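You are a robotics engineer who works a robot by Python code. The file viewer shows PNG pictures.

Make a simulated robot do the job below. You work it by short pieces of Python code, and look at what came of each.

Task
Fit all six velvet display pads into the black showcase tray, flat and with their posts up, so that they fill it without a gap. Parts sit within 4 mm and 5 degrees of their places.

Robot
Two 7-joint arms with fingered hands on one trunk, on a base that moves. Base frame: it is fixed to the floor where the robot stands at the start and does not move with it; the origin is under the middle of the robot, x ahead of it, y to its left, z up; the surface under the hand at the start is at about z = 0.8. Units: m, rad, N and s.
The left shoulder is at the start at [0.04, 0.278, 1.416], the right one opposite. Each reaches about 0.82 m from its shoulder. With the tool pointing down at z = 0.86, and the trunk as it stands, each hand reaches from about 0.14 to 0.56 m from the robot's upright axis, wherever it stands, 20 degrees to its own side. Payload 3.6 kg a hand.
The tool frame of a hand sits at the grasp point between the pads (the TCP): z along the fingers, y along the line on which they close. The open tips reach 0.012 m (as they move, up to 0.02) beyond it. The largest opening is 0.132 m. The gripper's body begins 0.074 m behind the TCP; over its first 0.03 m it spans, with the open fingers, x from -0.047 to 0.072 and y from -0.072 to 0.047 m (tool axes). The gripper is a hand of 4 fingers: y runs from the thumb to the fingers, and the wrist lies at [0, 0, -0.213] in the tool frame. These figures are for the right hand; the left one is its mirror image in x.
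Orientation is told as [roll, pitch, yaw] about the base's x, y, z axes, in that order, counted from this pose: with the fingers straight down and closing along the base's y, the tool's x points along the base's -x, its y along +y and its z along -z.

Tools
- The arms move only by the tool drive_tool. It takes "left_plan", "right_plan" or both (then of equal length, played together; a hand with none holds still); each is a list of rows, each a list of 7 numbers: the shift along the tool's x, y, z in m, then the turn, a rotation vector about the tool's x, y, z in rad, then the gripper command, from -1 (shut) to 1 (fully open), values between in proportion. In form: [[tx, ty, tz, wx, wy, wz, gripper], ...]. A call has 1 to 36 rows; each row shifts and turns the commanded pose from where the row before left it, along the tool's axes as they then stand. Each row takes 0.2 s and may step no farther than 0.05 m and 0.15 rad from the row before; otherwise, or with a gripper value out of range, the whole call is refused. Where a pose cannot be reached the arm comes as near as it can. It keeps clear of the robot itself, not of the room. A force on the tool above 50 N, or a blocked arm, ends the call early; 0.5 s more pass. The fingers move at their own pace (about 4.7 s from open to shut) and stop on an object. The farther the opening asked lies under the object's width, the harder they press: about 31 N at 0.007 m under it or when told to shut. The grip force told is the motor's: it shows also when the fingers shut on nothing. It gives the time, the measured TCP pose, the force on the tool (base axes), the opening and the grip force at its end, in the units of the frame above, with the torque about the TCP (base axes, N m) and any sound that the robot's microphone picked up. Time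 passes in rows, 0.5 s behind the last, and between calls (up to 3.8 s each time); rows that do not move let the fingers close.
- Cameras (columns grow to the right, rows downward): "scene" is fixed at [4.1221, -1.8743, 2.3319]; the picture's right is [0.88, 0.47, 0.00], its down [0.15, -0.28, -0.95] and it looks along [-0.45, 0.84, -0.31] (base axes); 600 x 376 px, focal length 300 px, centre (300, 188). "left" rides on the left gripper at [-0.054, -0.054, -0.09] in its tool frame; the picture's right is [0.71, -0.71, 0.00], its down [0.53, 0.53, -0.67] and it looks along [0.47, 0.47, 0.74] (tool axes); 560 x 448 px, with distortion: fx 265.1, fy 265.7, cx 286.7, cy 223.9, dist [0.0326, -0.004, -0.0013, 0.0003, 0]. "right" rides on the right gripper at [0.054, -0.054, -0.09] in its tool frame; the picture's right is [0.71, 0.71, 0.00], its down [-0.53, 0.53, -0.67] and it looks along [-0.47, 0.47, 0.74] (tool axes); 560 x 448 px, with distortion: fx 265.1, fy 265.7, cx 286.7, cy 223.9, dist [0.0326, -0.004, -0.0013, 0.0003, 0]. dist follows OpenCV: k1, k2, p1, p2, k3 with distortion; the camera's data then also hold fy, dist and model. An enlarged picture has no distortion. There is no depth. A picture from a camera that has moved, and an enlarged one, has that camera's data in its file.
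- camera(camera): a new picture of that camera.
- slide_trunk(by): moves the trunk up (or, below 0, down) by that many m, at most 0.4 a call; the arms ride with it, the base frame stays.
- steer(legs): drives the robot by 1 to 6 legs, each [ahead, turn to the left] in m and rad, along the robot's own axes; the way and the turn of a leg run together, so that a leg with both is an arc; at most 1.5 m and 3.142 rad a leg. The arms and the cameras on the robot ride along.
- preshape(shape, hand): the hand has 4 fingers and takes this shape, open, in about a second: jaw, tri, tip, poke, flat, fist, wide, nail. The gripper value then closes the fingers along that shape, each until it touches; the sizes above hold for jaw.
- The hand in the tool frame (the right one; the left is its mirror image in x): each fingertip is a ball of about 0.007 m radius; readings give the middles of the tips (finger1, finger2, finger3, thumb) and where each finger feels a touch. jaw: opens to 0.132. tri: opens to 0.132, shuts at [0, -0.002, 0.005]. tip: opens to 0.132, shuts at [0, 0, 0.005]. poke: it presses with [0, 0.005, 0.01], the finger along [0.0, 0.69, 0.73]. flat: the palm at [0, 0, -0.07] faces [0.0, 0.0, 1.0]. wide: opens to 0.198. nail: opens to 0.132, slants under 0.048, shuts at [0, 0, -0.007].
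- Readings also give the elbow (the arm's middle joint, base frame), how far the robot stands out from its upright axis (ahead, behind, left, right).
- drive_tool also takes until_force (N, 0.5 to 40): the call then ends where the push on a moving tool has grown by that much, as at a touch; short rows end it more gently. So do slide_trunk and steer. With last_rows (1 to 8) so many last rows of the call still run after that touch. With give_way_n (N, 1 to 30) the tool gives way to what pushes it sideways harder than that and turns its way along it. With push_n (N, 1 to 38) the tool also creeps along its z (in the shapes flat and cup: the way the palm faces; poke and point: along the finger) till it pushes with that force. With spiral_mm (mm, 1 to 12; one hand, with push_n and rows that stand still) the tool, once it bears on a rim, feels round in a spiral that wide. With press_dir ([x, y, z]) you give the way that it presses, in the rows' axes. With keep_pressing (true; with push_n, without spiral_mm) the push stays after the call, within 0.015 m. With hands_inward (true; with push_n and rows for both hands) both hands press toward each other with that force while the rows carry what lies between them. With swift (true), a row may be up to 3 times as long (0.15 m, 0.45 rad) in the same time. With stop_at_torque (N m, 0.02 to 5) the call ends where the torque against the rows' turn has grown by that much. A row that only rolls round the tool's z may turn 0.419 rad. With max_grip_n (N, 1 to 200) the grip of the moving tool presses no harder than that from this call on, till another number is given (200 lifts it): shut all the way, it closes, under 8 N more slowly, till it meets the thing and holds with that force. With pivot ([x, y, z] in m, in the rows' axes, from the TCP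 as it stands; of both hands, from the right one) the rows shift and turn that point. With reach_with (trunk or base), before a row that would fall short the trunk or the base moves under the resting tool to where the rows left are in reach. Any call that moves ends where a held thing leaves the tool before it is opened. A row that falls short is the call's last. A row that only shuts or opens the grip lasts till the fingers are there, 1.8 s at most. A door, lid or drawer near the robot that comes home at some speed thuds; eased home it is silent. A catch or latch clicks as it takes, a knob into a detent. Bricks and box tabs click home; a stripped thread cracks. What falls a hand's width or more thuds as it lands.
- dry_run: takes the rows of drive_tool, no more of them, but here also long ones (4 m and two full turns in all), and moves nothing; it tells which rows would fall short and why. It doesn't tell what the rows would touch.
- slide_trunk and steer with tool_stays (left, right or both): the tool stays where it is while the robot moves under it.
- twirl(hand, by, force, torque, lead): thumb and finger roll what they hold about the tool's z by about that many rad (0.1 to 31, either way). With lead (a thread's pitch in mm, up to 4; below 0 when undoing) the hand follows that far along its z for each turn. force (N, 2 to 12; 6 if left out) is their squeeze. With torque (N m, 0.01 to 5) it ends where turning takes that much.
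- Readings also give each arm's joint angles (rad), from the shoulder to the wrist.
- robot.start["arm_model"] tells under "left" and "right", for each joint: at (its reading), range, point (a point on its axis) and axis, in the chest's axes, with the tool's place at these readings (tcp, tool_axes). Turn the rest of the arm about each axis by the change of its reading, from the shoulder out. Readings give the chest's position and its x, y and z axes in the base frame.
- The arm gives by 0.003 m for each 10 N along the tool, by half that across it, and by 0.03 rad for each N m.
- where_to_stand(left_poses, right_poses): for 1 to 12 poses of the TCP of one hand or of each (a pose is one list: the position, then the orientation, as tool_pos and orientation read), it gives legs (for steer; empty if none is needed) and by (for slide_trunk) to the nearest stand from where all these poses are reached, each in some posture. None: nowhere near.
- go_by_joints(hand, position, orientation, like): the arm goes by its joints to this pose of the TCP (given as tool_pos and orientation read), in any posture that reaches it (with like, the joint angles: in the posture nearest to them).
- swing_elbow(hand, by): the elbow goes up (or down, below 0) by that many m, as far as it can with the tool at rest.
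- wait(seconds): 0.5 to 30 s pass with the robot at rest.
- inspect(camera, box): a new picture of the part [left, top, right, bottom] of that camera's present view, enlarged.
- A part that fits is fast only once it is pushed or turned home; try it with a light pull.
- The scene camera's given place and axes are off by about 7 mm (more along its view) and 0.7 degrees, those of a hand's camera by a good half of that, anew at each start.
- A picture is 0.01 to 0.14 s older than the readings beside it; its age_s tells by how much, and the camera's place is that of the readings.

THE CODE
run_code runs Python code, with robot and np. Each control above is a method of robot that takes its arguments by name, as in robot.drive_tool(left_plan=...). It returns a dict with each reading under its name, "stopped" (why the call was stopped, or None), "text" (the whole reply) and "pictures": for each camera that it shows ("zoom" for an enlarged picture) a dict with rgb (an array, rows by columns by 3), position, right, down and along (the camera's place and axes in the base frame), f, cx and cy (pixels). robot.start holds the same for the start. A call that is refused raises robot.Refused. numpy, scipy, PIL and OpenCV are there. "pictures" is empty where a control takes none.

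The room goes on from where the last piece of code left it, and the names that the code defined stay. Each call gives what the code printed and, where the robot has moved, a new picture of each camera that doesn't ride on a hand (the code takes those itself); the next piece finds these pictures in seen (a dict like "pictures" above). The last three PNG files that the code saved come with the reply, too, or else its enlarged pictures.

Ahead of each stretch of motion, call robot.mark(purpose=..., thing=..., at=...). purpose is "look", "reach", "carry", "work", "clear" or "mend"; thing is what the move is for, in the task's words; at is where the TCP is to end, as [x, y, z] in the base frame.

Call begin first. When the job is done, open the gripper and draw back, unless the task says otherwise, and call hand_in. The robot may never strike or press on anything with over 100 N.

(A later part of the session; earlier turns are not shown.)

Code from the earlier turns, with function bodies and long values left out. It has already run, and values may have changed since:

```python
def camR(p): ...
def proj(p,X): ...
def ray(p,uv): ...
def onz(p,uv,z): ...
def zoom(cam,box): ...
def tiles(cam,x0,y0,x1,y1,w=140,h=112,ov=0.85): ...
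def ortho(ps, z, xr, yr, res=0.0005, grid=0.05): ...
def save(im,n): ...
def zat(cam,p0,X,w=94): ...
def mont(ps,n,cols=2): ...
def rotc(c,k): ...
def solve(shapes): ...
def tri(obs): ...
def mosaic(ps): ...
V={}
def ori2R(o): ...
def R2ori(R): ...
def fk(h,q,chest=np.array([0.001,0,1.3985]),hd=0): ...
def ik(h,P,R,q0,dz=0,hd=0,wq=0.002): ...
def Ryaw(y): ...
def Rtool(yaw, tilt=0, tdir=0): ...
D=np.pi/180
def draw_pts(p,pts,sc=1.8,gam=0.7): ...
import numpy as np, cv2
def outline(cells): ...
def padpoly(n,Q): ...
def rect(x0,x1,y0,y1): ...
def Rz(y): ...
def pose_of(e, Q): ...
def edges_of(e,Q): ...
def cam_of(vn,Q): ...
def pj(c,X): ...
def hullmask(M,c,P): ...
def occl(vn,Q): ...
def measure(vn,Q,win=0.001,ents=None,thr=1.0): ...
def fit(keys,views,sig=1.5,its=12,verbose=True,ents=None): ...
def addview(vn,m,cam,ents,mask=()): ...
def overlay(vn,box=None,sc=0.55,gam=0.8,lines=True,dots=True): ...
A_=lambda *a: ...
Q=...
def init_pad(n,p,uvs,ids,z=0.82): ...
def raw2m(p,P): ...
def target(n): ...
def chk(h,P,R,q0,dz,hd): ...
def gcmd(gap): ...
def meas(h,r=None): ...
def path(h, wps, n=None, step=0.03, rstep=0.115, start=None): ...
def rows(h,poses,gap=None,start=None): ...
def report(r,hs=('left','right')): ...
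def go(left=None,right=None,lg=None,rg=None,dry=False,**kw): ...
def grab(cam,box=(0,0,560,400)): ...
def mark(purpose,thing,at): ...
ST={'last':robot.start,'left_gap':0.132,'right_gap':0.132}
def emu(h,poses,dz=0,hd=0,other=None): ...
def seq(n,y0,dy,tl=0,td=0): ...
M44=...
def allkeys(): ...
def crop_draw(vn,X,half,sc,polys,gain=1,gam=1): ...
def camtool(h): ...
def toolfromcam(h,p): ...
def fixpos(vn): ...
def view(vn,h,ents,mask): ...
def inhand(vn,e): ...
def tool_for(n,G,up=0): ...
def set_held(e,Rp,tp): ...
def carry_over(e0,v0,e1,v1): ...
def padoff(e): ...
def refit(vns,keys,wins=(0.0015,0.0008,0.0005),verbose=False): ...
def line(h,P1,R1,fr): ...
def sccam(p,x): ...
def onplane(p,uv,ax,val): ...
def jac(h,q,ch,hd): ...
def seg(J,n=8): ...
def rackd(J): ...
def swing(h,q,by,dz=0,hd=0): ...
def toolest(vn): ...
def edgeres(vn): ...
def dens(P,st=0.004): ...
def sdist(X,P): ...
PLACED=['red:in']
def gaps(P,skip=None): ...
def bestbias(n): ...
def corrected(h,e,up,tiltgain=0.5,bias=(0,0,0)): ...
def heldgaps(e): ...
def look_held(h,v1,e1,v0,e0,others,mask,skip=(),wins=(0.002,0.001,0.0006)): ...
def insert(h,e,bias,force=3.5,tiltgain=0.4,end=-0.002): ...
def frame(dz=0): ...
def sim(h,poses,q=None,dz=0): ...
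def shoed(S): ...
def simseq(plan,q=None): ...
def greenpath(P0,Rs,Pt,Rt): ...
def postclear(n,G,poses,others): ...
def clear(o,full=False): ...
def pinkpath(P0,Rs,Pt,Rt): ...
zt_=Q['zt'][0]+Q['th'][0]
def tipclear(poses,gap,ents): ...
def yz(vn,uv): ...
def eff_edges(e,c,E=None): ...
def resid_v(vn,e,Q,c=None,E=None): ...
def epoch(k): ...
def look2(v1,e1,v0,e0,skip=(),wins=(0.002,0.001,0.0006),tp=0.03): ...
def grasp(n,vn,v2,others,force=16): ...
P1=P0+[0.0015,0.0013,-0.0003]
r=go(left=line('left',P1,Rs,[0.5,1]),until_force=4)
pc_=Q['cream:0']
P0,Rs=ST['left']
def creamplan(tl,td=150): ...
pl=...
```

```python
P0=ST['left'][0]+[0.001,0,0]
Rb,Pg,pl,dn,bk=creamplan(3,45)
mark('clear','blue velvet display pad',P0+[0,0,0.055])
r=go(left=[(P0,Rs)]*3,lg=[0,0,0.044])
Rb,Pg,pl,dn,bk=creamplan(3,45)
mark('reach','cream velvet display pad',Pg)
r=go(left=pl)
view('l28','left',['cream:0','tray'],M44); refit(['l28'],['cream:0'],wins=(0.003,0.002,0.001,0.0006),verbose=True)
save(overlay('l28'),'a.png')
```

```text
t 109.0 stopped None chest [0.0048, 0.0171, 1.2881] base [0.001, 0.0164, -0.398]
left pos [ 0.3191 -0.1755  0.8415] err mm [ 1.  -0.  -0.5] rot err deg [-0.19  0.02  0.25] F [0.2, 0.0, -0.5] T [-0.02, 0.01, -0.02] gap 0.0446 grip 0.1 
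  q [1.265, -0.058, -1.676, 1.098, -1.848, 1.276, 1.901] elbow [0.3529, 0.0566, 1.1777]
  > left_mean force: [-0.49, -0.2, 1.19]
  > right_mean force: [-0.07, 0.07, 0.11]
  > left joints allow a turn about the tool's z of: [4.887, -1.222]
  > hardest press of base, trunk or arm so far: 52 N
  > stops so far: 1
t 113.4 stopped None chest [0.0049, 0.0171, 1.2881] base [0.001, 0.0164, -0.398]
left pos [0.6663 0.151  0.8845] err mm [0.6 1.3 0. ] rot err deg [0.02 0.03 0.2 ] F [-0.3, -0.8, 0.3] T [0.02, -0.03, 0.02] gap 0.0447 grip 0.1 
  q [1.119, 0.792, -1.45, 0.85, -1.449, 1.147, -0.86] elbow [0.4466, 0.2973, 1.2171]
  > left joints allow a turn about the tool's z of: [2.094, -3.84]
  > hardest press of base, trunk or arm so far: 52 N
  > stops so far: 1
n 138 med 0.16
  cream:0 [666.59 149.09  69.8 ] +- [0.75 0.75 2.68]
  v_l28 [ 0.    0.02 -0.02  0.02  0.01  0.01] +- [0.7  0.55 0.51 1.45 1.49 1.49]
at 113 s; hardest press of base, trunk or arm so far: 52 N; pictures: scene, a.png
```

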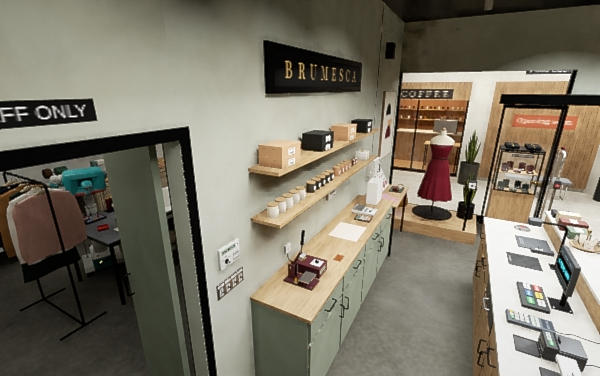

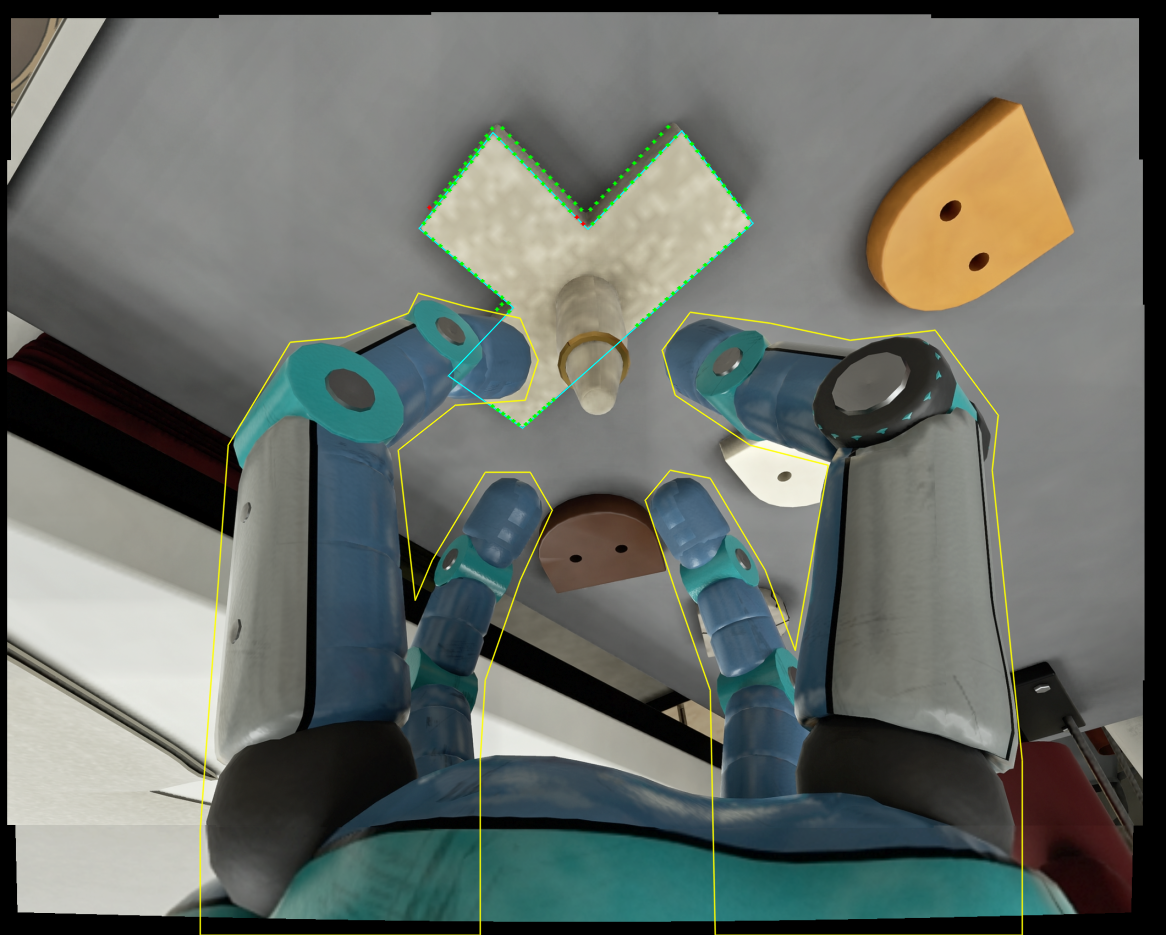

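```python
grasp('cream','l28','l29',[],force=18)
```

```text
[0.6664 0.1514 0.8847] [0.6668 0.1493 0.8326]
t 114.7 stopped None chest [0.0049, 0.0171, 1.2881] base [0.001, 0.0164, -0.398]
left pos [0.6648 0.1507 0.8314] err mm [-1.2  3.1 -1. ] rot err deg [ 0.09 -0.08  0.2 ] F [-0.4, -1.3, -0.6] T [-0.01, -0.01, -0.01] gap 0.0353 grip 0.2 
  q [1.052, 0.634, -1.438, 0.586, -1.433, 1.093, -0.995] elbow [0.4396, 0.263, 1.1796]
  > left joints allow a turn about the tool's z of: [1.92, -4.014]
  > hardest press of base, trunk or arm so far: 52 N
  > stops so far: 1
t 116.3 stopped None chest [0.0049, 0.0172, 1.2881] base [0.001, 0.0164, -0.398]
left pos [0.6648 0.1509 0.8313] err mm [-1.2  3.3 -1.1] rot err deg [ 0.09 -0.08  0.2 ] F [-0.1, -0.5, -0.1] T [-0.01, 0.0, 0.01] gap 0.0158 grip 12.6 
  q [1.052, 0.635, -1.438, 0.588, -1.435, 1.093, -0.993] elbow [0.4396, 0.263, 1.1796]
  > left_mean force: [0.09, -0.02, 0.26]
  > left_touch: [[-0.0097, -0.0002, 0.0061], [0.0, 0.0106, 0.0059], [0.0098, 0.0008, 0.0055], [0.0008, -0.0103, 0.0057]]
  > right_mean force: [0.15, 0.01, 0.16]
  > left joints allow a turn about the tool's z of: [1.92, -4.014]
  > hardest press of base, trunk or arm so far: 52 N
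  > stops so far: 1
n 107 med 0.25
  cream:1 [665.2  150.2   41.57] +- [0.73 0.73 3.17]
  v_l29 [-0.01 -0.14  0.15  0.16 -0.11 -0.09] +- [0.7  0.55 0.5  1.49 1.49 1.49]
cream:1 0t-y n13 -0.1px w0.7 | 1t+x n13 3.6px w0.2 | 2t-y n13 2.5px w0.2 | 3t+x n13 1.5px w0.2 | 4t+y n7 -0.0px w0.8 | 7t-x n9 0.8px w0.8 | 9b+x n13 0.2px w0.8 | 10b-y n13 -0.1px w0.8 | 11b+x n13 -0.1px w0.8
at 116 s; hardest press of base, trunk or arm so far: 52 N; pictures: scene, a.png
```

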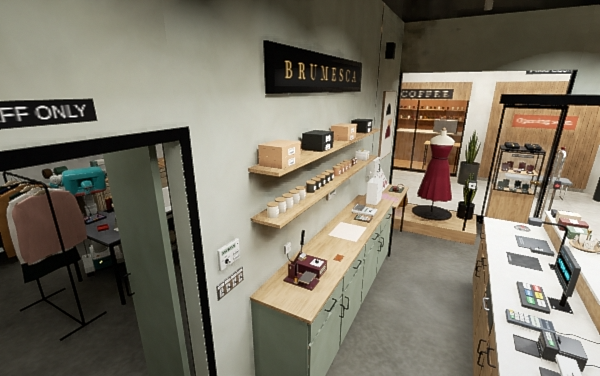

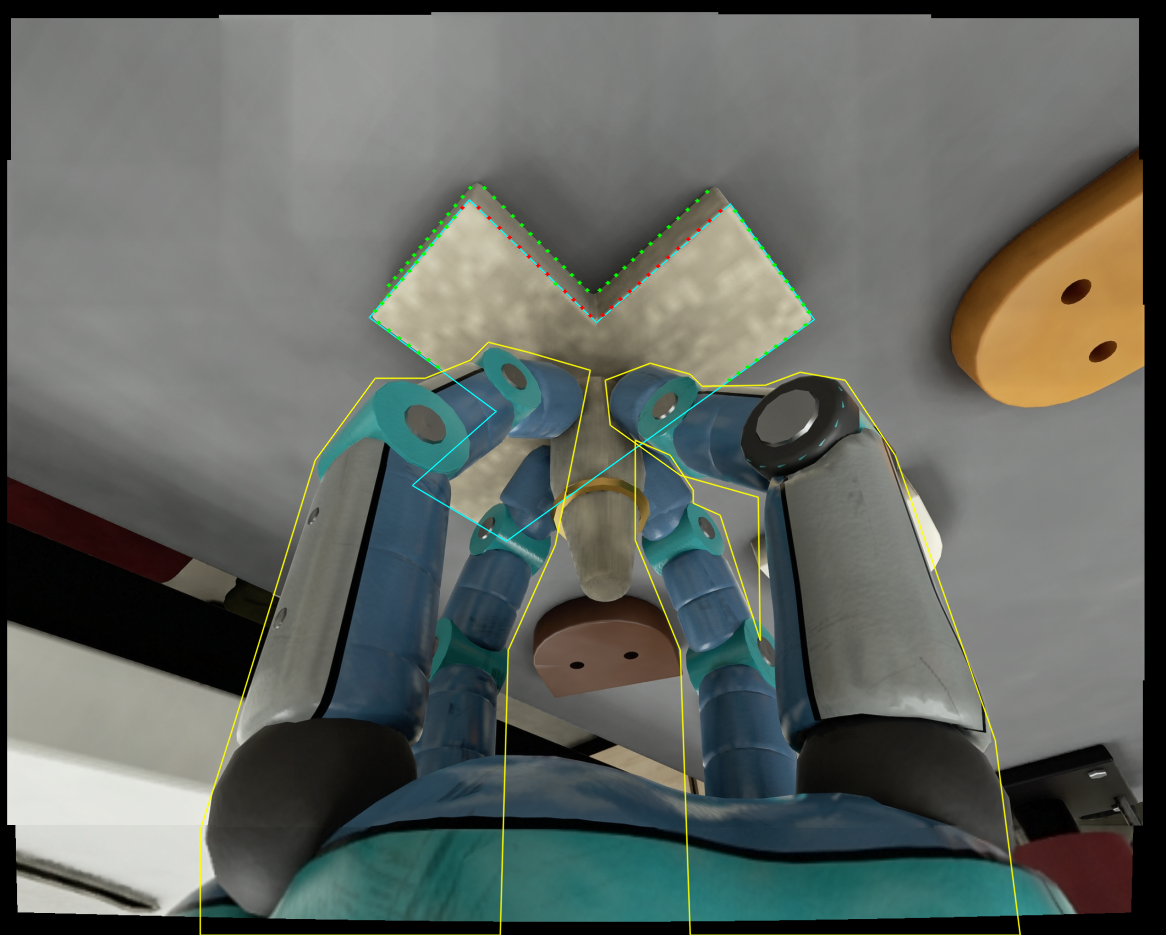

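```python
G=inhand('l29','cream:1'); Pt,Rt=tool_for('cream',G,0.024); P0,Rs=ST['left']
pl=path('left',[(P0+[-0.003,-0.004,0.035],Rs),(A_(0.50,-0.07,0.92),Rz(42*D)@Rs),(A_(0.36,-0.19,0.93),Rz(-8*D)@Rt),(Pt*[1,1,0]+[0.006,-0.004,0.912],Rt),(Pt,Rt)])
o=sim('left',pl); pc=postclear('cream',G,pl,PLACED); tc=min(tipclear(pl+[(Pt-[0,0,0.026],Rt)],0.02,PLACED)); print(len(pl),clear(o),pc,tc,o[-1][0])
d=go(left=pl+[(Pt-[0,0.004,0.03],Rt)],dry=True)
if 'every row' in d['text'] and clear(o).min()>0.05 and pc>0.005 and tc>0.005:
    mark('carry','cream velvet display pad',tool_for('cream',G)[0])
    r=go(left=pl)
    Q['blue:in3'][0]+=0.001; epoch(4)
    look2('l30','cream:h1','l29','cream:1',tp=0.02)
    refit(['l30'],['cream:h1']+PLACED,wins=(0.001,0.0006),verbose=True)
    for e in PLACED+['cream:h1']: padoff(e)
    edgeres('l30')
    save(overlay('l30',gam=0.6),'a.png')
```

```text
23 [0.097 0.116 0.15  0.14  0.132 0.211] -0.0002 0.015 [ 1.2819 -0.0487 -1.6209  1.2124 -1.892   1.2029  2.0241]
every row is in reach
left fingertips at the last pose, as now bent (base frame): [[0.286, -0.199, 0.83], [0.273, -0.213, 0.83], [0.287, -0.227, 0.831], [0.301, -0.212, 0.831]]
at 116 s; hardest press of base, trunk or arm so far: 52 N; pictures: scene
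```

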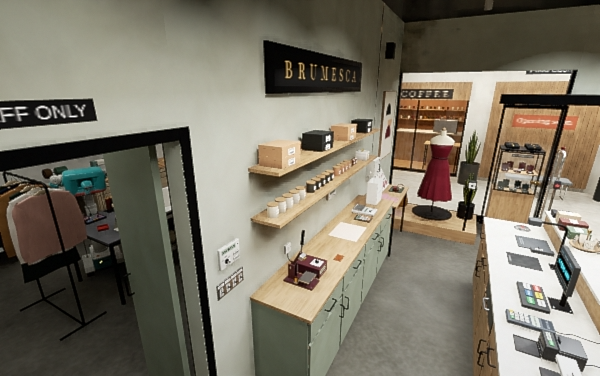

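```python
pl=path('left',[(P0+[-0.003,-0.004,0.035],Rs),(A_(0.50,-0.07,0.92),Rz(42*D)@Rs),(A_(0.36,-0.19,0.935),Rz(-8*D)@Rt),(Pt*[1,1,0]+[0.004,-0.003,0.92],Rt),(Pt+[0,0,0.022],Rt),(Pt,Rt)],n=24)
o=sim('left',pl); pc=postclear('cream',G,pl,PLACED); tc=min(tipclear(pl+[(Pt-[0,0,0.026],Rt)],0.02,PLACED)); print(len(pl),clear(o),pc,tc,o[-1][0]); print(np.array([p[0] for p in pl[-6:]]))
d=go(left=pl+[(Pt-[0,0.004,0.03],Rt)],dry=True)
if 'every row' in d['text'] and clear(o).min()>0.05 and pc>0.004 and tc>0.005:
    mark('carry','cream velvet display pad',tool_for('cream',G)[0])
    r=go(left=pl)
    Q['blue:in3'][0]+=0.001; epoch(4)
    look2('l30','cream:h1','l29','cream:1',tp=0.02)
    refit(['l30'],['cream:h1']+PLACED,wins=(0.001,0.0006),verbose=True)
    for e in PLACED+['cream:h1']: padoff(e)
    edgeres('l30')
    save(overlay('l30',gam=0.6),'a.png')
```

```text
24 [0.097 0.117 0.15  0.14  0.131 0.211] 0.0036 0.015 [ 1.2838 -0.0488 -1.6232  1.2124 -1.8895  1.2009  2.0248]
[[ 0.3449 -0.1958  0.9343]
 [ 0.3122 -0.2059  0.9297]
 [ 0.2903 -0.2111  0.9213]
 [ 0.2856 -0.2085  0.8963]
 [ 0.2854 -0.2082  0.8768]
 [ 0.2854 -0.2082  0.8674]]
every row is in reach
left fingertips at the last pose, as now bent (base frame): [[0.286, -0.198, 0.83], [0.273, -0.213, 0.83], [0.287, -0.226, 0.831], [0.301, -0.212, 0.831]]
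at 116 s; hardest press of base, trunk or arm so far: 52 N; pictures: scene
```

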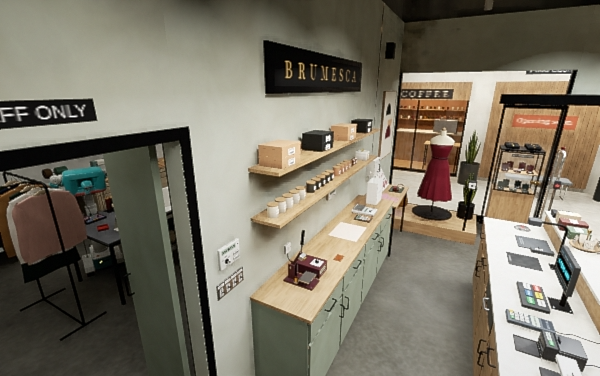

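```python
pl=path('left',[(P0+[-0.003,-0.004,0.035],Rs),(A_(0.50,-0.07,0.92),Rz(42*D)@Rs),(A_(0.36,-0.19,0.935),Rz(-8*D)@Rt),(Pt*[1,1,0]+[0.0,-0.003,0.922],Rt),(Pt+[-0.001,-0.002,0.022],Rt),(Pt,Rt)],n=24)
o=sim('left',pl); pc=postclear('cream',G,pl,PLACED); tc=min(tipclear(pl+[(Pt-[0,0,0.026],Rt)],0.02,PLACED)); print(len(pl),clear(o),pc,tc)
d=go(left=pl+[(Pt-[0,0.004,0.03],Rt)],dry=True)
if 'every row' in d['text'] and clear(o).min()>0.05 and pc>0.004 and tc>0.005:
    mark('carry','cream velvet display pad',tool_for('cream',G)[0])
    r=go(left=pl)
    Q['blue:in3'][0]+=0.001; epoch(4)
    look2('l30','cream:h1','l29','cream:1',tp=0.02)
    refit(['l30'],['cream:h1']+PLACED,wins=(0.001,0.0006),verbose=True)
    for e in PLACED+['cream:h1']: padoff(e)
    edgeres('l30')
    save(overlay('l30',gam=0.6),'a.png')
```

```text
24 [0.097 0.117 0.149 0.14  0.132 0.211] 0.0061 0.015
every row is in reach
left fingertips at the last pose, as now bent (base frame): [[0.286, -0.199, 0.83], [0.273, -0.213, 0.83], [0.287, -0.227, 0.831], [0.301, -0.212, 0.831]]
t 121.6 stopped None chest [0.005, 0.0166, 1.287] base [0.001, 0.0164, -0.398]
left pos [ 0.2866 -0.2076  0.8653] err mm [ 1.2  0.6 -2.1] rot err deg [0.23 0.01 0.31] F [-0.6, 0.1, -0.3] T [-0.01, 0.0, 0.0] gap 0.0158 grip 12.4 
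  q [1.299, -0.044, -1.63, 1.222, -1.878, 1.197, 2.037] elbow [0.3614, 0.0562, 1.1875]
  > left_touch: [[-0.0099, 0.0002, 0.0051], [0.0002, 0.01, 0.0053], [0.0102, 0.0, 0.0042], [-0.0004, -0.0098, 0.0046]]
  > left joints allow a turn about the tool's z of: [5.061, -1.222]
  > hardest press of base, trunk or arm so far: 52 N
  > stops so far: 1
n 310 med 0.42
  cream:h1 [ 286.95 -207.56  846.76  -13.46    0.18 1569.65] +- [ 0.15  0.18  0.44 12.42 13.64  5.12]
  v_l30 [-0.17  0.19 -0.49  0.9   0.05  0.3 ] +- [0.23 0.2  0.12 1.34 1.18 0.83]
 moved in hand [  0.   -0.1   0.  -15.8  -0.3  -6. ]
cream:h1 off mm [ 0.88  0.26 23.07] rot deg [-0.77  0.01 -0.08] corner range [ 0.9  0.  22.4] [ 1.   0.2 23.3]
 gaps {'wall': 1.31, 'plate': 34.45, 'red:in4': 67.39, 'purple:in4': 34.62, 'green:in4': 35.19, 'pink:in4': 1.41, 'blue:in4': 0.79}
cream:h1 0t+x n13 -0.1px w0.7 | 1t+y n6 3.8px w0.2 | 2t+x n12 2.0px w0.2 | 3t+y n13 0.7px w0.2 | 4t-x n7 -0.1px w0.8 | 7t-y n9 0.4px w0.8 | 9b+y n3 0.7px w0.8 | 10b+x n6 -0.1px w0.8 | 11b+y n13 -0.2px w0.8
tray 1t-x n7 0.9px w0.2 | 2t+y n6 1.3px w0.3 | 3t+x n9 -0.2px w0.3 | 4t-y n8 0.1px w0.9 | 5t+x n6 -4.8px w0.7 | 7t-x n10 -0.1px w1.0
red:in4 2t-y n11 1.0px w0.2
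green:in4 0t+y n11 -1.3px w0.7 | 3t-x n1 0.6px w0.9 | 4t-y n38 4.0px w0.3
pink:in4 0t-x n16 2.1px w1.0 | 4t+x n13 -1.0px w0.3 | 5t+y n26 0.5px w0.9
blue:in4 0t+x n14 0.2px w0.8 | 1t+y n1 3.0px w0.2 | 3t+y n13 3.3px w0.7 | 4t-x n13 -2.2px w0.8 | 5t-y n4 -0.9px w0.7 | 6t-x n5 -3.9px w0.7 | 7t-y n2 -0.8px w0.8 | 8t-x n1 -2.0px w0.3 | 9t-y n13 -0.0px w0.9
n 312 med 0.27
  cream:h1 [ 287.26 -207.6   846.83  -14.15    0.56 1570.6 ] +- [ 0.19  0.27  0.44 12.41 13.61  5.21]
  red:in4 [ 251.58  -39.96 3134.77] +- [1.   0.36 9.67]
  purple:in4 [  318.44   -72.76 -1576.17] +- [ 1.  1. 10.]
  green:in4 [ 217.12 -106.33 3143.73] +- [0.55 0.32 4.93]
  pink:in4 [  217.83  -173.72 -1568.97] +- [0.24 0.28 3.65]
  blue:in4 [ 320.9  -173.69 1570.  ] +- [0.15 0.2  2.12]
  v_l30 [ 0.03 -0.02 -0.67  0.05  0.55 -0.41] +- [0.29 0.22 0.19 1.37 1.33 1.18]
red:in4 off mm [-0.52 -1.7   0.  ] rot deg [ 0.    0.   -0.41] corner range [-0.9 -2.3  0. ] [-0.4 -1.6  0. ]
purple:in4 off mm [-1.5  -0.61  0.  ] rot deg [ 0.    0.   -0.33] corner range [-1.8 -0.9  0. ] [-1.2 -0.3  0. ]
green:in4 off mm [-1.09 -0.23  0.  ] rot deg [0.  0.  0.1] corner range [-1.2 -0.3  0. ] [-1.1 -0.1  0. ]
pink:in4 off mm [-0.4  0.2  0. ] rot deg [0.   0.   0.09] corner range [-0.5  0.2  0. ] [-0.3  0.3  0. ]
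blue:in4 off mm [0.92 0.2  0.  ] rot deg [ 0.    0.   -0.06] corner range [0.9 0.1 0. ] [1.  0.3 0. ]
cream:h1 off mm [ 1.19  0.22 23.13] rot deg [-0.81  0.03 -0.03] corner range [ 1.2  0.  22.4] [ 1.2  0.1 23.4]
cream:h1 0t+x n13 -0.1px w0.7 | 1t+y n6 3.7px w0.2 | 2t+x n13 2.1px w0.2 | 3t+y n13 0.7px w0.2 | 4t-x n7 -0.1px w0.8 | 7t-y n9 0.4px w0.8 | 9b+y n3 0.7px w0.8 | 10b+x n6 -0.1px w0.8 | 11b+y n13 -0.2px w0.8
tray 1t-x n7 -2.3px w0.2 | 2t+y n6 1.2px w0.3 | 3t+x n9 0.4px w0.3 | 4t-y n8 0.2px w0.9 | 5t+x n7 -1.4px w0.8 | 7t-x n10 -0.6px w1.0
red:in4 2t-y n11 0.1px w0.2
green:in4 0t+y n11 1.0px w0.7 | 3t-x n1 -0.0px w0.9 | 4t-y n40 2.4px w0.3
pink:in4 0t-x n16 0.3px w1.0 | 4t+x n13 2.3px w0.3 | 5t+y n26 0.1px w0.9
blue:in4 0t+x n14 -0.0px w0.8 | 3t+y n12 0.2px w0.7 | 4t-x n13 0.1px w0.8 | 5t-y n4 1.7px w0.7 | 6t-x n5 -1.9px w0.7 | 7t-y n2 0.1px w0.8 | 8t-x n1 -1.3px w0.3 | 9t-y n13 0.0px w0.9
at 122 s; hardest press of base, trunk or arm so far: 52 N; pictures: scene, a.png
```

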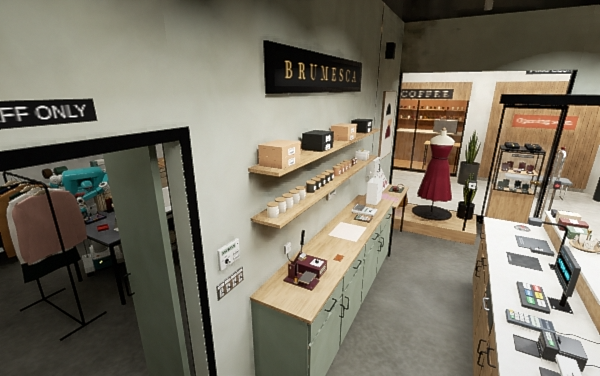

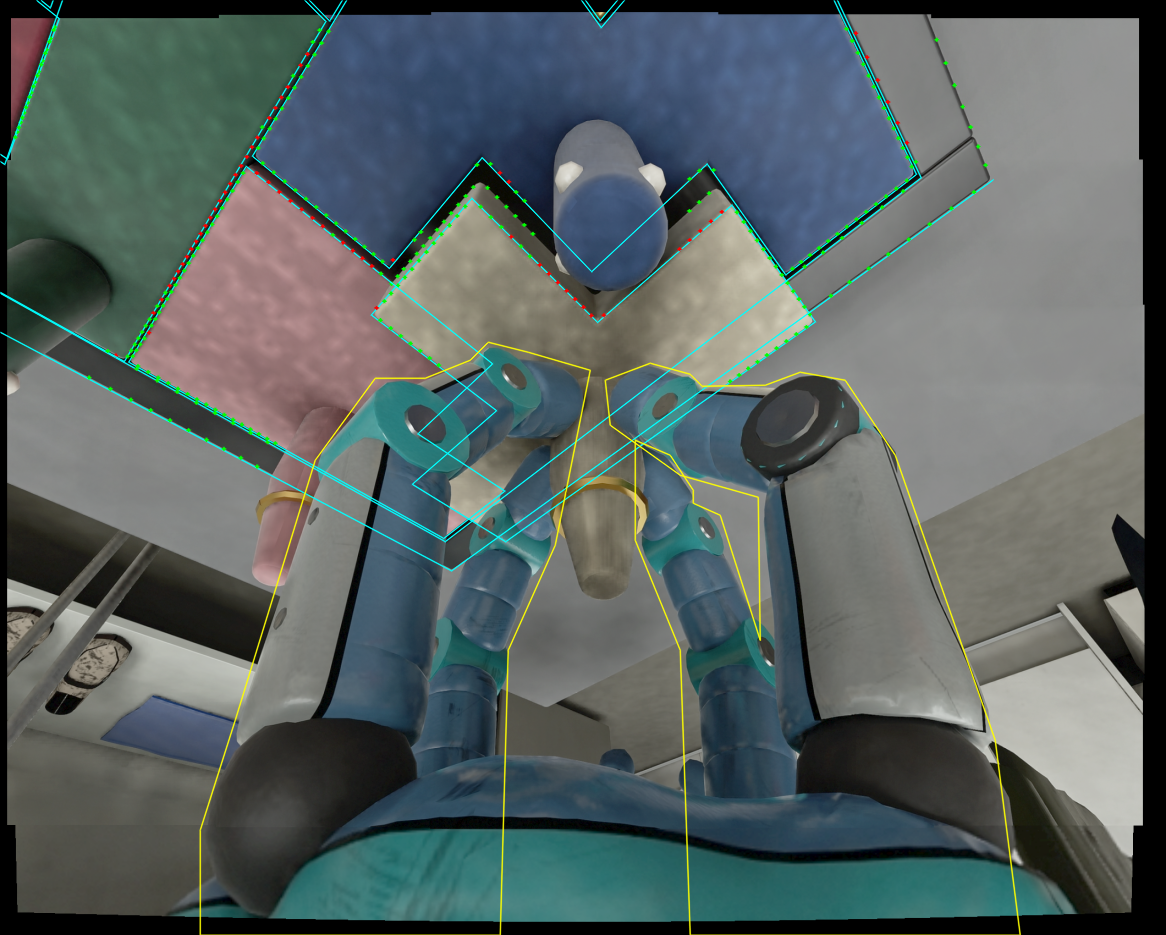

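```python
bias=A_(0.00026,0.0001,0)
P1,R1=corrected('left','cream:h1',0.017,0.4,bias)
r=go(left=path('left',[(P1,R1)],n=3),until_force=3)
look2('l31','cream:h2','l30','cream:h1',tp=0.015)
A,_,K=edges_of('cream:h2',Q); gm=min(gaps(A[len(A)//2:,:2]).values())
if gm>0.0004 and not r['stopped']:
    r=insert('left','cream:h2',bias,tiltgain=0.2)
    look2('l32','cream:h3','l31','cream:h2',skip=[('cream:h3',k) for k in range(8,16)],tp=0.015)
    save(overlay('l32',(200,0,1900,1200),0.7,0.6,lines=False,dots=False),'a.png')
else: save(overlay('l31',(200,0,1900,1200),0.7,0.6),'a.png')
```

```text
cream:h1 off mm [ 1.19  0.22 23.13] rot deg [-0.81  0.03 -0.03] corner range [ 1.2  0.  22.4] [ 1.2  0.1 23.4]
t 122.7 stopped None chest [0.005, 0.0166, 1.2869] base [0.001, 0.0164, -0.398]
left pos [ 0.2875 -0.2081  0.8607] err mm [ 3.1  0.3 -0.6] rot err deg [-0.1   0.02  0.4 ] F [0.2, 0.6, -0.4] T [-0.02, -0.01, 0.01] gap 0.0158 grip 13.1 
  q [1.29, -0.051, -1.637, 1.204, -1.881, 1.189, 2.03] elbow [0.3584, 0.0551, 1.1869]
  > left_touch: [[-0.0097, 0.0005, 0.0047], [-0.0001, 0.0103, 0.0047], [0.0096, 0.0007, 0.0032], [0.0003, -0.0109, 0.0056]]
  > left joints allow a turn about the tool's z of: [5.061, -1.047]
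  > hardest press of base, trunk or arm so far: 52 N
  > stops so far: 1
n 291 med 0.28
  cream:h2 [ 287.24 -207.8   841.19  -17.69    1.89 1571.58] +- [ 0.14  0.17  0.39 10.77 11.68  4.81]
  v_l31 [-0.78 -0.13 -0.21 -0.08 -0.37 -0.94] +- [0.21 0.19 0.1  1.32 1.11 0.79]
 moved in hand [-0.   0.   0.1 -3.5  1.5 -0.3]
cream:h2 off mm [ 1.17  0.02 17.49] rot deg [-1.01  0.11  0.03] corner range [ 1.1 -0.2 16.6] [ 1.2 -0.2 17.9]
 gaps {'wall': 1.07, 'plate': 34.28, 'red:in4': 67.6, 'purple:in4': 34.88, 'green:in4': 35.29, 'pink:in4': 1.75, 'blue:in4': 0.99}
cream:h2 0t+x n13 0.0px w0.7 | 1t+y n4 2.8px w0.2 | 2t+x n7 2.1px w0.2 | 3t+y n13 -0.1px w0.2 | 4t-x n7 0.1px w0.8 | 7t-y n9 0.2px w0.8 | 9b+y n3 0.4px w0.8 | 10b+x n5 0.0px w0.8 | 11b+y n13 -0.1px w0.8
tray 1t-x n7 -2.6px w0.2 | 2t+y n6 1.2px w0.3 | 3t+x n9 0.4px w0.3 | 4t-y n8 0.4px w0.9 | 5t+x n7 -1.0px w0.7 | 7t-x n10 -0.7px w1.0
red:in4 2t-y n5 -0.7px w0.2
green:in4 0t+y n4 0.9px w0.6 | 3t-x n3 -0.1px w0.9 | 4t-y n40 2.6px w0.3
pink:in4 0t-x n16 0.2px w1.0 | 4t+x n13 2.1px w0.3 | 5t+y n26 0.1px w0.8
blue:in4 0t+x n14 0.1px w0.7 | 1t+y n1 2.9px w0.2 | 3t+y n12 0.5px w0.7 | 4t-x n13 0.4px w0.8 | 5t-y n2 1.5px w0.5 | 6t-x n4 -3.6px w0.7 | 7t-y n2 0.3px w0.7 | 8t-x n2 -0.9px w0.3 | 9t-y n13 0.2px w0.8
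cream:h2 off mm [ 1.17  0.02 17.49] rot deg [-1.01  0.11  0.03] corner range [ 1.1 -0.2 16.6] [ 1.2 -0.2 17.9]
t 125.0 stopped stopped in row 8 (left hand): the force on the tool changed by as much as was asked; the commanded pose now lies on the row's line, as far along as the tool got chest [0.0049, 0.0166, 1.2869] base [0.001, 0.0164, -0.398]
left pos [ 0.2859 -0.2079  0.8418] err mm [0. 0. 0.] rot err deg [0. 0. 0.] F [0.0, -1.1, 0.3] T [-0.01, 0.01, 0.01] gap 0.016 grip 14.6 
  q [1.257, -0.08, -1.656, 1.14, -1.887, 1.168, 2.0] elbow [0.3489, 0.0528, 1.1722]
  > left_touch: [[-0.0095, -0.0006, 0.0053], [0.0001, 0.0089, 0.0052], [0.0107, 0.0001, 0.0045], [-0.0005, -0.0102, 0.0053]]
  > left joints allow a turn about the tool's z of: [3.665, -1.047]
  > hardest press of base, trunk or arm so far: 52 N
  > stops so far: 1
  > stopped in row 8 (left hand): the force on the tool changed by as much as was asked; the commanded pose now lies on the row's line, as far along as the tool got
n 272 med 0.19
  cream:h3 [ 285.76 -207.41  824.08   -8.68    7.14 1565.01] +- [ 0.13  0.34  0.42 12.66 12.6   7.46]
  v_l32 [-0.24  0.34 -0.39  0.    0.14 -0.09] +- [0.2  0.18 0.09 1.34 1.11 0.75]
 moved in hand [ 0.   0.1  0.6  0.5  0.3 -6. ]
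cream:h3 off mm [-0.31  0.4   0.38] rot deg [-0.5   0.41 -0.35] corner range [-0.5 -0.  -0.2] [-0.1  0.6  0.9]
 gaps {'wall': 1.28, 'plate': 35.03, 'red:in4': 66.94, 'purple:in4': 34.49, 'green:in4': 34.68, 'pink:in4': 0.92, 'blue:in4': 1.16}
cream:h3 0t+x n13 -0.1px w0.7 | 1t+y n1 0.5px w0.2 | 2t+x n6 2.0px w0.2 | 3t+y n13 0.3px w0.2 | 4t-x n7 0.1px w0.8 | 7t-y n8 0.1px w0.8
tray 1t-x n7 -3.4px w0.2 | 2t+y n11 1.7px w0.3 | 3t+x n9 0.0px w0.2 | 4t-y n10 0.0px w0.8 | 5t+x n7 -0.8px w0.6 | 7t-x n10 -0.3px w0.9
green:in4 3t-x n3 0.1px w0.8 | 4t-y n40 2.7px w0.2
pink:in4 0t-x n16 0.4px w0.9 | 4t+x n20 2.7px w0.2 | 5t+y n26 0.2px w0.7
blue:in4 0t+x n14 0.3px w0.6 | 3t+y n12 0.2px w0.6 | 4t-x n13 0.1px w0.7 | 8t-x n13 0.7px w0.2 | 9t-y n13 0.1px w0.7
at 125 s; hardest press of base, trunk or arm so far: 52 N; pictures: scene, a.png
```

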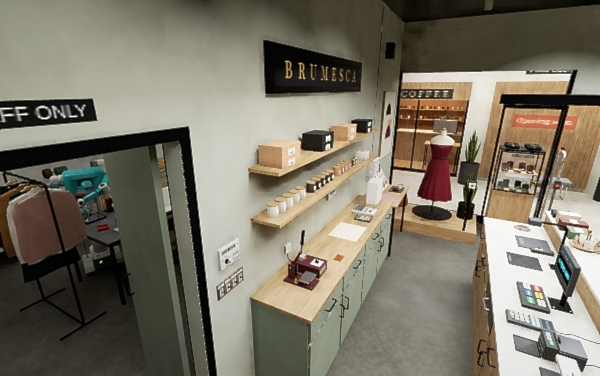

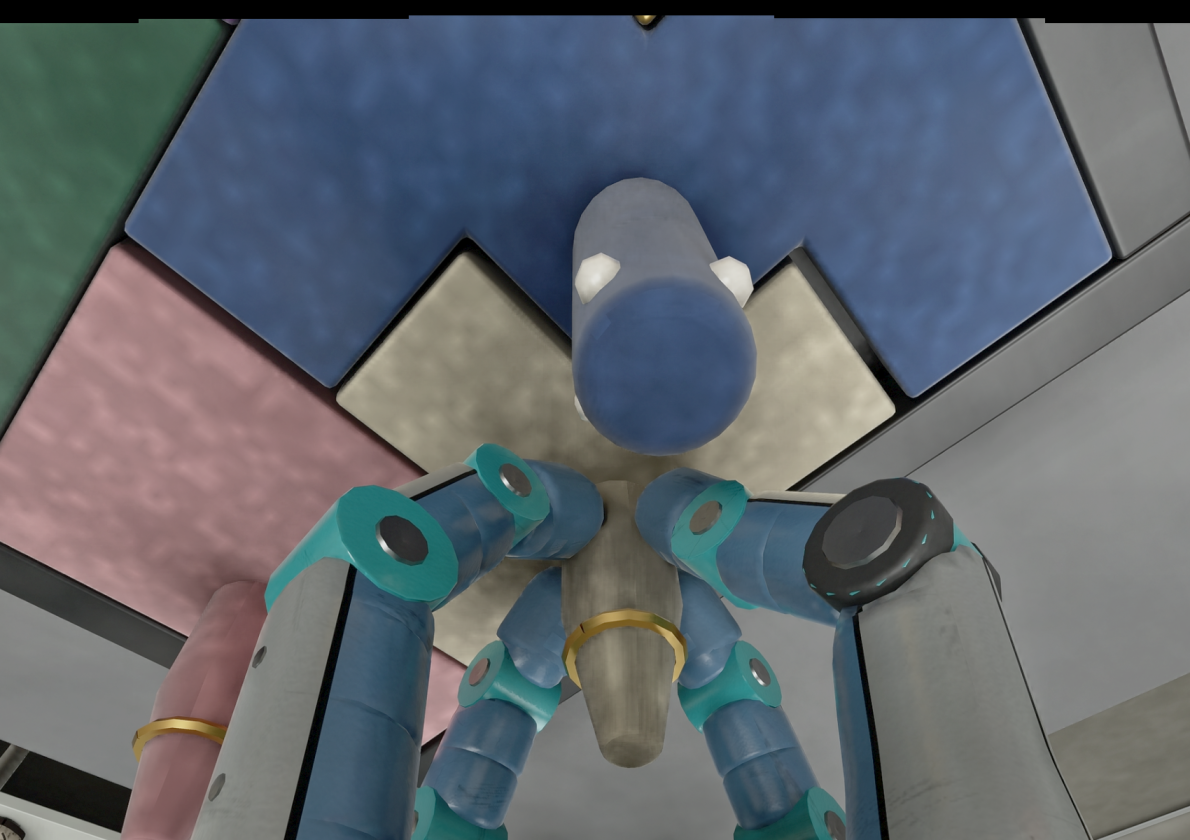

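```python
Q['cream:in4']=A_(*Q['cream:h3'][[0,1,5]]); PLACED.append('cream:in4')
P0,Rs=ST['left']; Pe_=A_(0.345,-0.06,1.085)
pl=path('left',[(P0+[0,0,0.06],Rs),(P0+[0.012,0.03,0.13],Rs),(Pe_,Rtool(90*D))])
gs=[0.042 if P[2]<0.925 else 0.132 for P,R in pl]
o=sim('left',pl); tc=tipclear([ST['left']]+pl,0.042,PLACED); print(len(pl),clear(o),tc,o[-1][0],o[-1][1][3])
d=go(left=pl,lg=gs,dry=True)
if 'every row' in d['text'] and clear(o).min()>0.04 and min(tc)>0.005:
    mark('clear','cream velvet display pad',Pe_)
    r=go(left=[ST['left']],lg=0.042)
    r=go(left=pl+[pl[-1]],lg=gs+[0.132])
    epoch(5)
    view('l33','left',['tray']+PLACED,V['r0']['mask'])
    save(overlay('l33',gam=0.7,lines=False,dots=False),'a.png')
```

```text
13 [0.091 0.111 0.249 0.169 0.125 0.161] [0.008, 0.008, 0.01, 0.021, 0.043, 0.065, 0.088, 0.111, 0.134, 0.149, 0.166, 0.182, 0.192] [ 1.5204  0.6315 -1.3371  2.0063 -1.5519  1.4894  2.0735] [0.4577 0.2057 1.3208]
every row is in reach
left fingertips at the last pose, as now bent (base frame): [[0.345, -0.046, 1.08], [0.332, -0.06, 1.08], [0.346, -0.074, 1.081], [0.359, -0.06, 1.08]]
t 126.4 stopped None chest [0.0049, 0.0166, 1.2869] base [0.001, 0.0164, -0.398]
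left pos [ 0.2861 -0.2075  0.8415] err mm [ 2.6  0.9 -0.3] rot err deg [0.04 0.22 0.36] F [-0.5, -0.2, 0.0] T [-0.02, 0.03, -0.03] gap 0.0421 grip 0.1 
  q [1.257, -0.08, -1.658, 1.141, -1.887, 1.168, 2.0] elbow [0.3489, 0.0528, 1.1722]
  > left_mean force: [0.05, -0.52, 0.51]
  > right_mean force: [0.08, -0.07, -0.2]
  > left joints allow a turn about the tool's z of: [3.665, -1.047]
  > hardest press of base, trunk or arm so far: 52 N
  > stops so far: 1
t 129.4 stopped None chest [0.005, 0.0167, 1.2869] base [0.001, 0.0164, -0.398]
left pos [ 0.3448 -0.0587  1.0849] err mm [-0.2  1.3 -0.1] rot err deg [-0.17 -0.    0.3 ] F [-0.8, 0.2, -0.3] T [-0.01, -0.01, 0.04] gap 0.1316 grip 0.0 
  q [1.52, 0.637, -1.328, 2.016, -1.555, 1.496, 2.086] elbow [0.4559, 0.2075, 1.3204]
  > left joints allow a turn about the tool's z of: [5.061, -0.873]
  > hardest press of base, trunk or arm so far: 52 N
  > stops so far: 1
at 129 s; hardest press of base, trunk or arm so far: 52 N; pictures: scene, a.png
```

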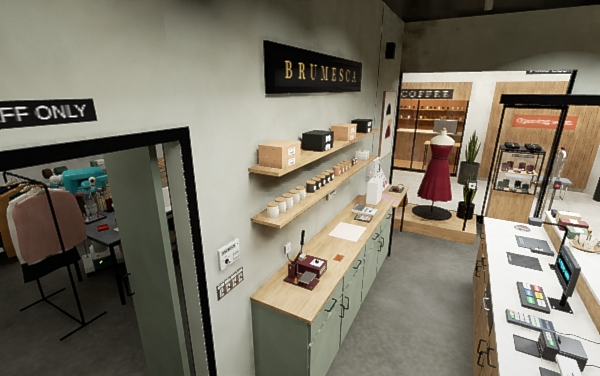

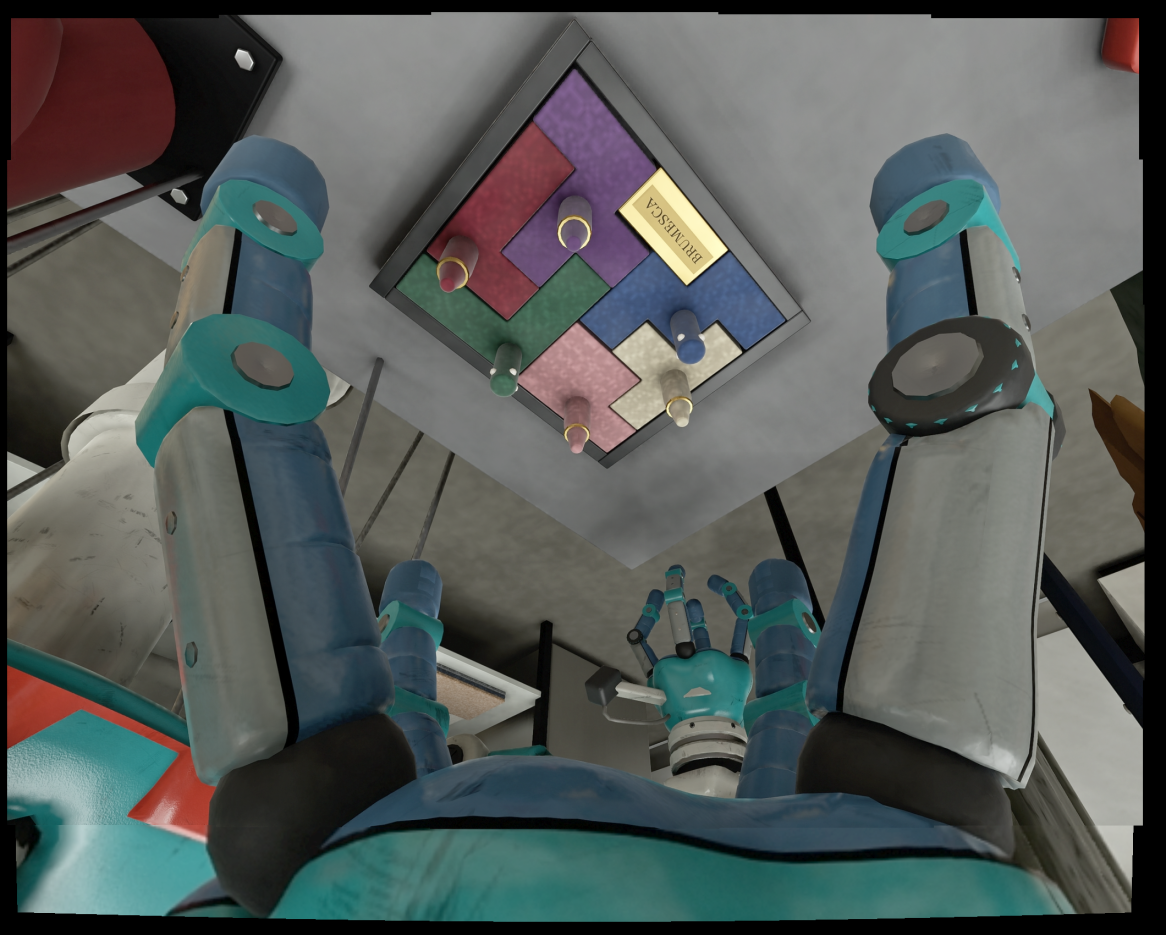

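```python
for win in (0.002,0.001):
    measure('l33',Q,win,['tray']); fit(['v_l33'],['l33'],verbose=False,ents=['tray'])
refit(['l33'],list(PLACED),wins=(0.001,0.0008)); print(Q['v_l33'])
for e in PLACED: padoff(e)
c=cam_of('l33',Q); save(ortho([c],Q['zt'][0]+Q['hr'][0],(0.16,0.40),(-0.26,0.01),0.0003,0),'a.png')
zq=zoom('scene',[72,203,112,225]); save(np.clip((cv2.resize(zq['rgb'],None,fx=1.6,fy=1.6,interpolation=cv2.INTER_CUBIC)/255.)**0.7*255,0,255).astype(np.uint8),'b.png')
mont([robot.start['pictures']['scene']['rgb'][140:350,:150].repeat(3,0).repeat(3,1),robot.camera(camera='scene')['pictures']['scene']['rgb'][140:350,:150].repeat(3,0).repeat(3,1)],'c.png')
```

```text
[ 0.      0.0001  0.0003 -0.0002  0.0002  0.0005]
red:in5 off mm [-0.32 -0.88  0.  ] rot deg [ 0.    0.   -0.51] corner range [-0.8 -1.6  0. ] [-0.2 -0.7  0. ]
purple:in5 off mm [-1.71 -0.92  0.  ] rot deg [ 0.    0.   -0.33] corner range [-2.  -1.2  0. ] [-1.4 -0.6  0. ]
green:in5 off mm [-0.98 -0.34  0.  ] rot deg [0.   0.   0.16] corner range [-1.2 -0.4  0. ] [-0.9 -0.1  0. ]
pink:in5 off mm [-0.53  0.11  0.  ] rot deg [0.  0.  0.1] corner range [-0.6  0.1  0. ] [-0.4  0.2  0. ]
blue:in5 off mm [0.71 0.12 0.  ] rot deg [ 0.    0.   -0.12] corner range [0.6 0.  0. ] [0.8 0.2 0. ]
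cream:in5 off mm [-0.56  0.13  0.  ] rot deg [ 0.    0.   -0.29] corner range [-0.6 -0.1  0. ] [-0.3  0.4  0. ]
at 129 s; hardest press of base, trunk or arm so far: 52 N; pictures: a.png, b.png, c.png
```

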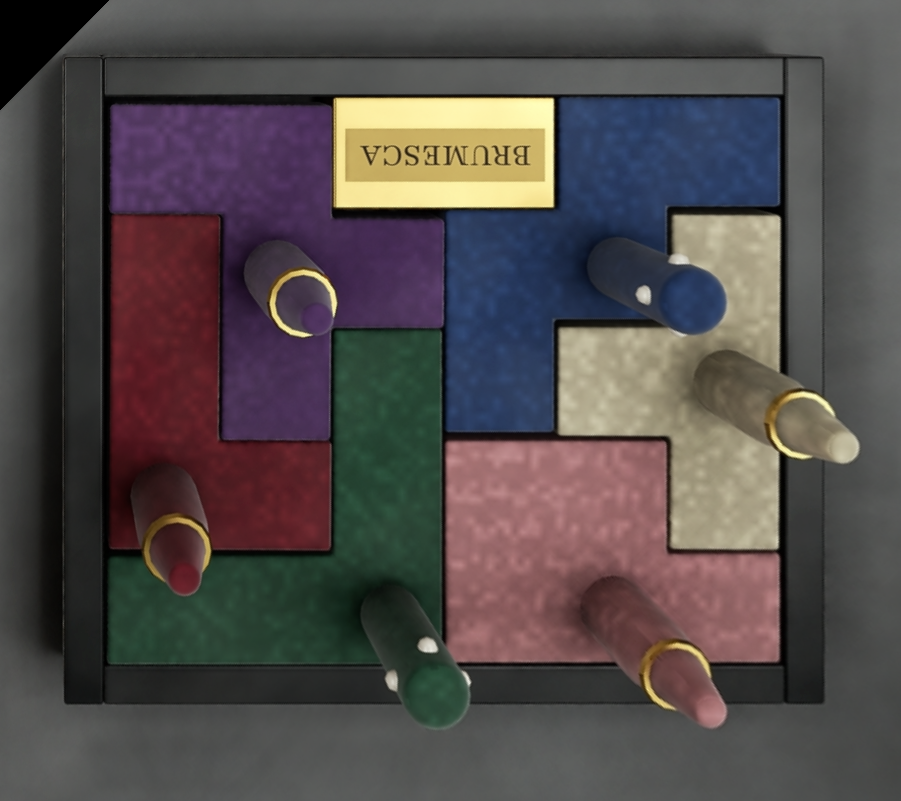

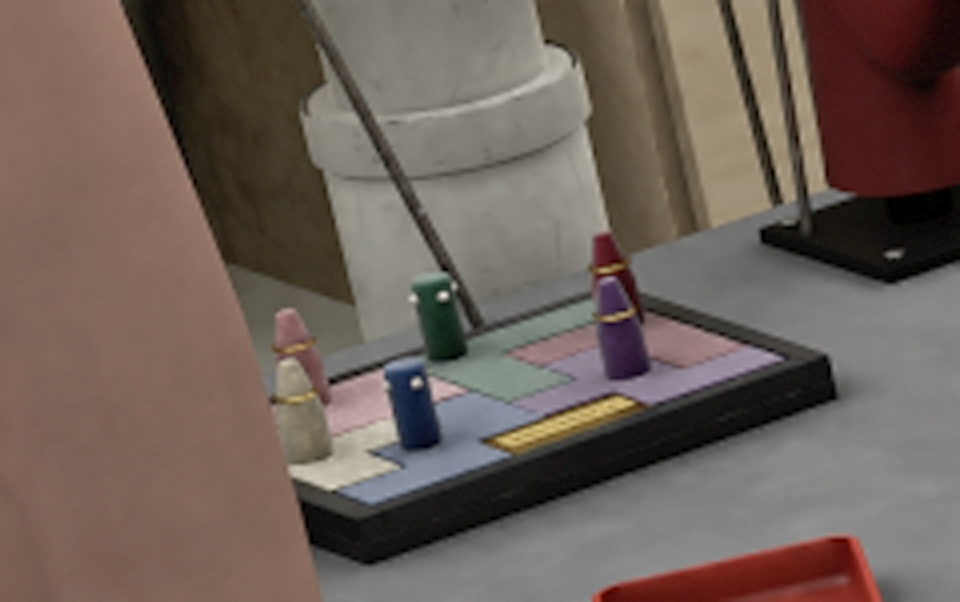

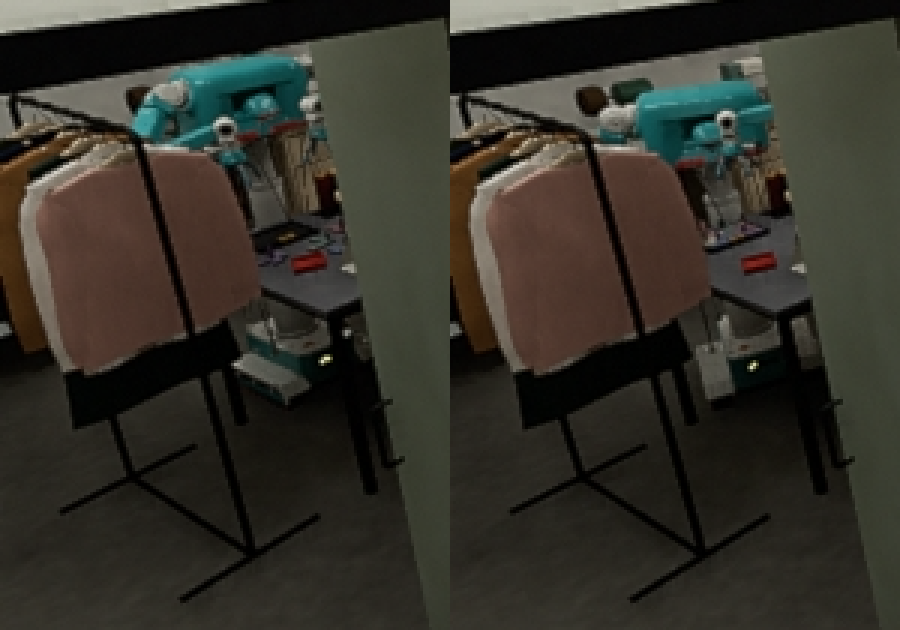

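Request:
hand_in()

```text
Handed in.
```

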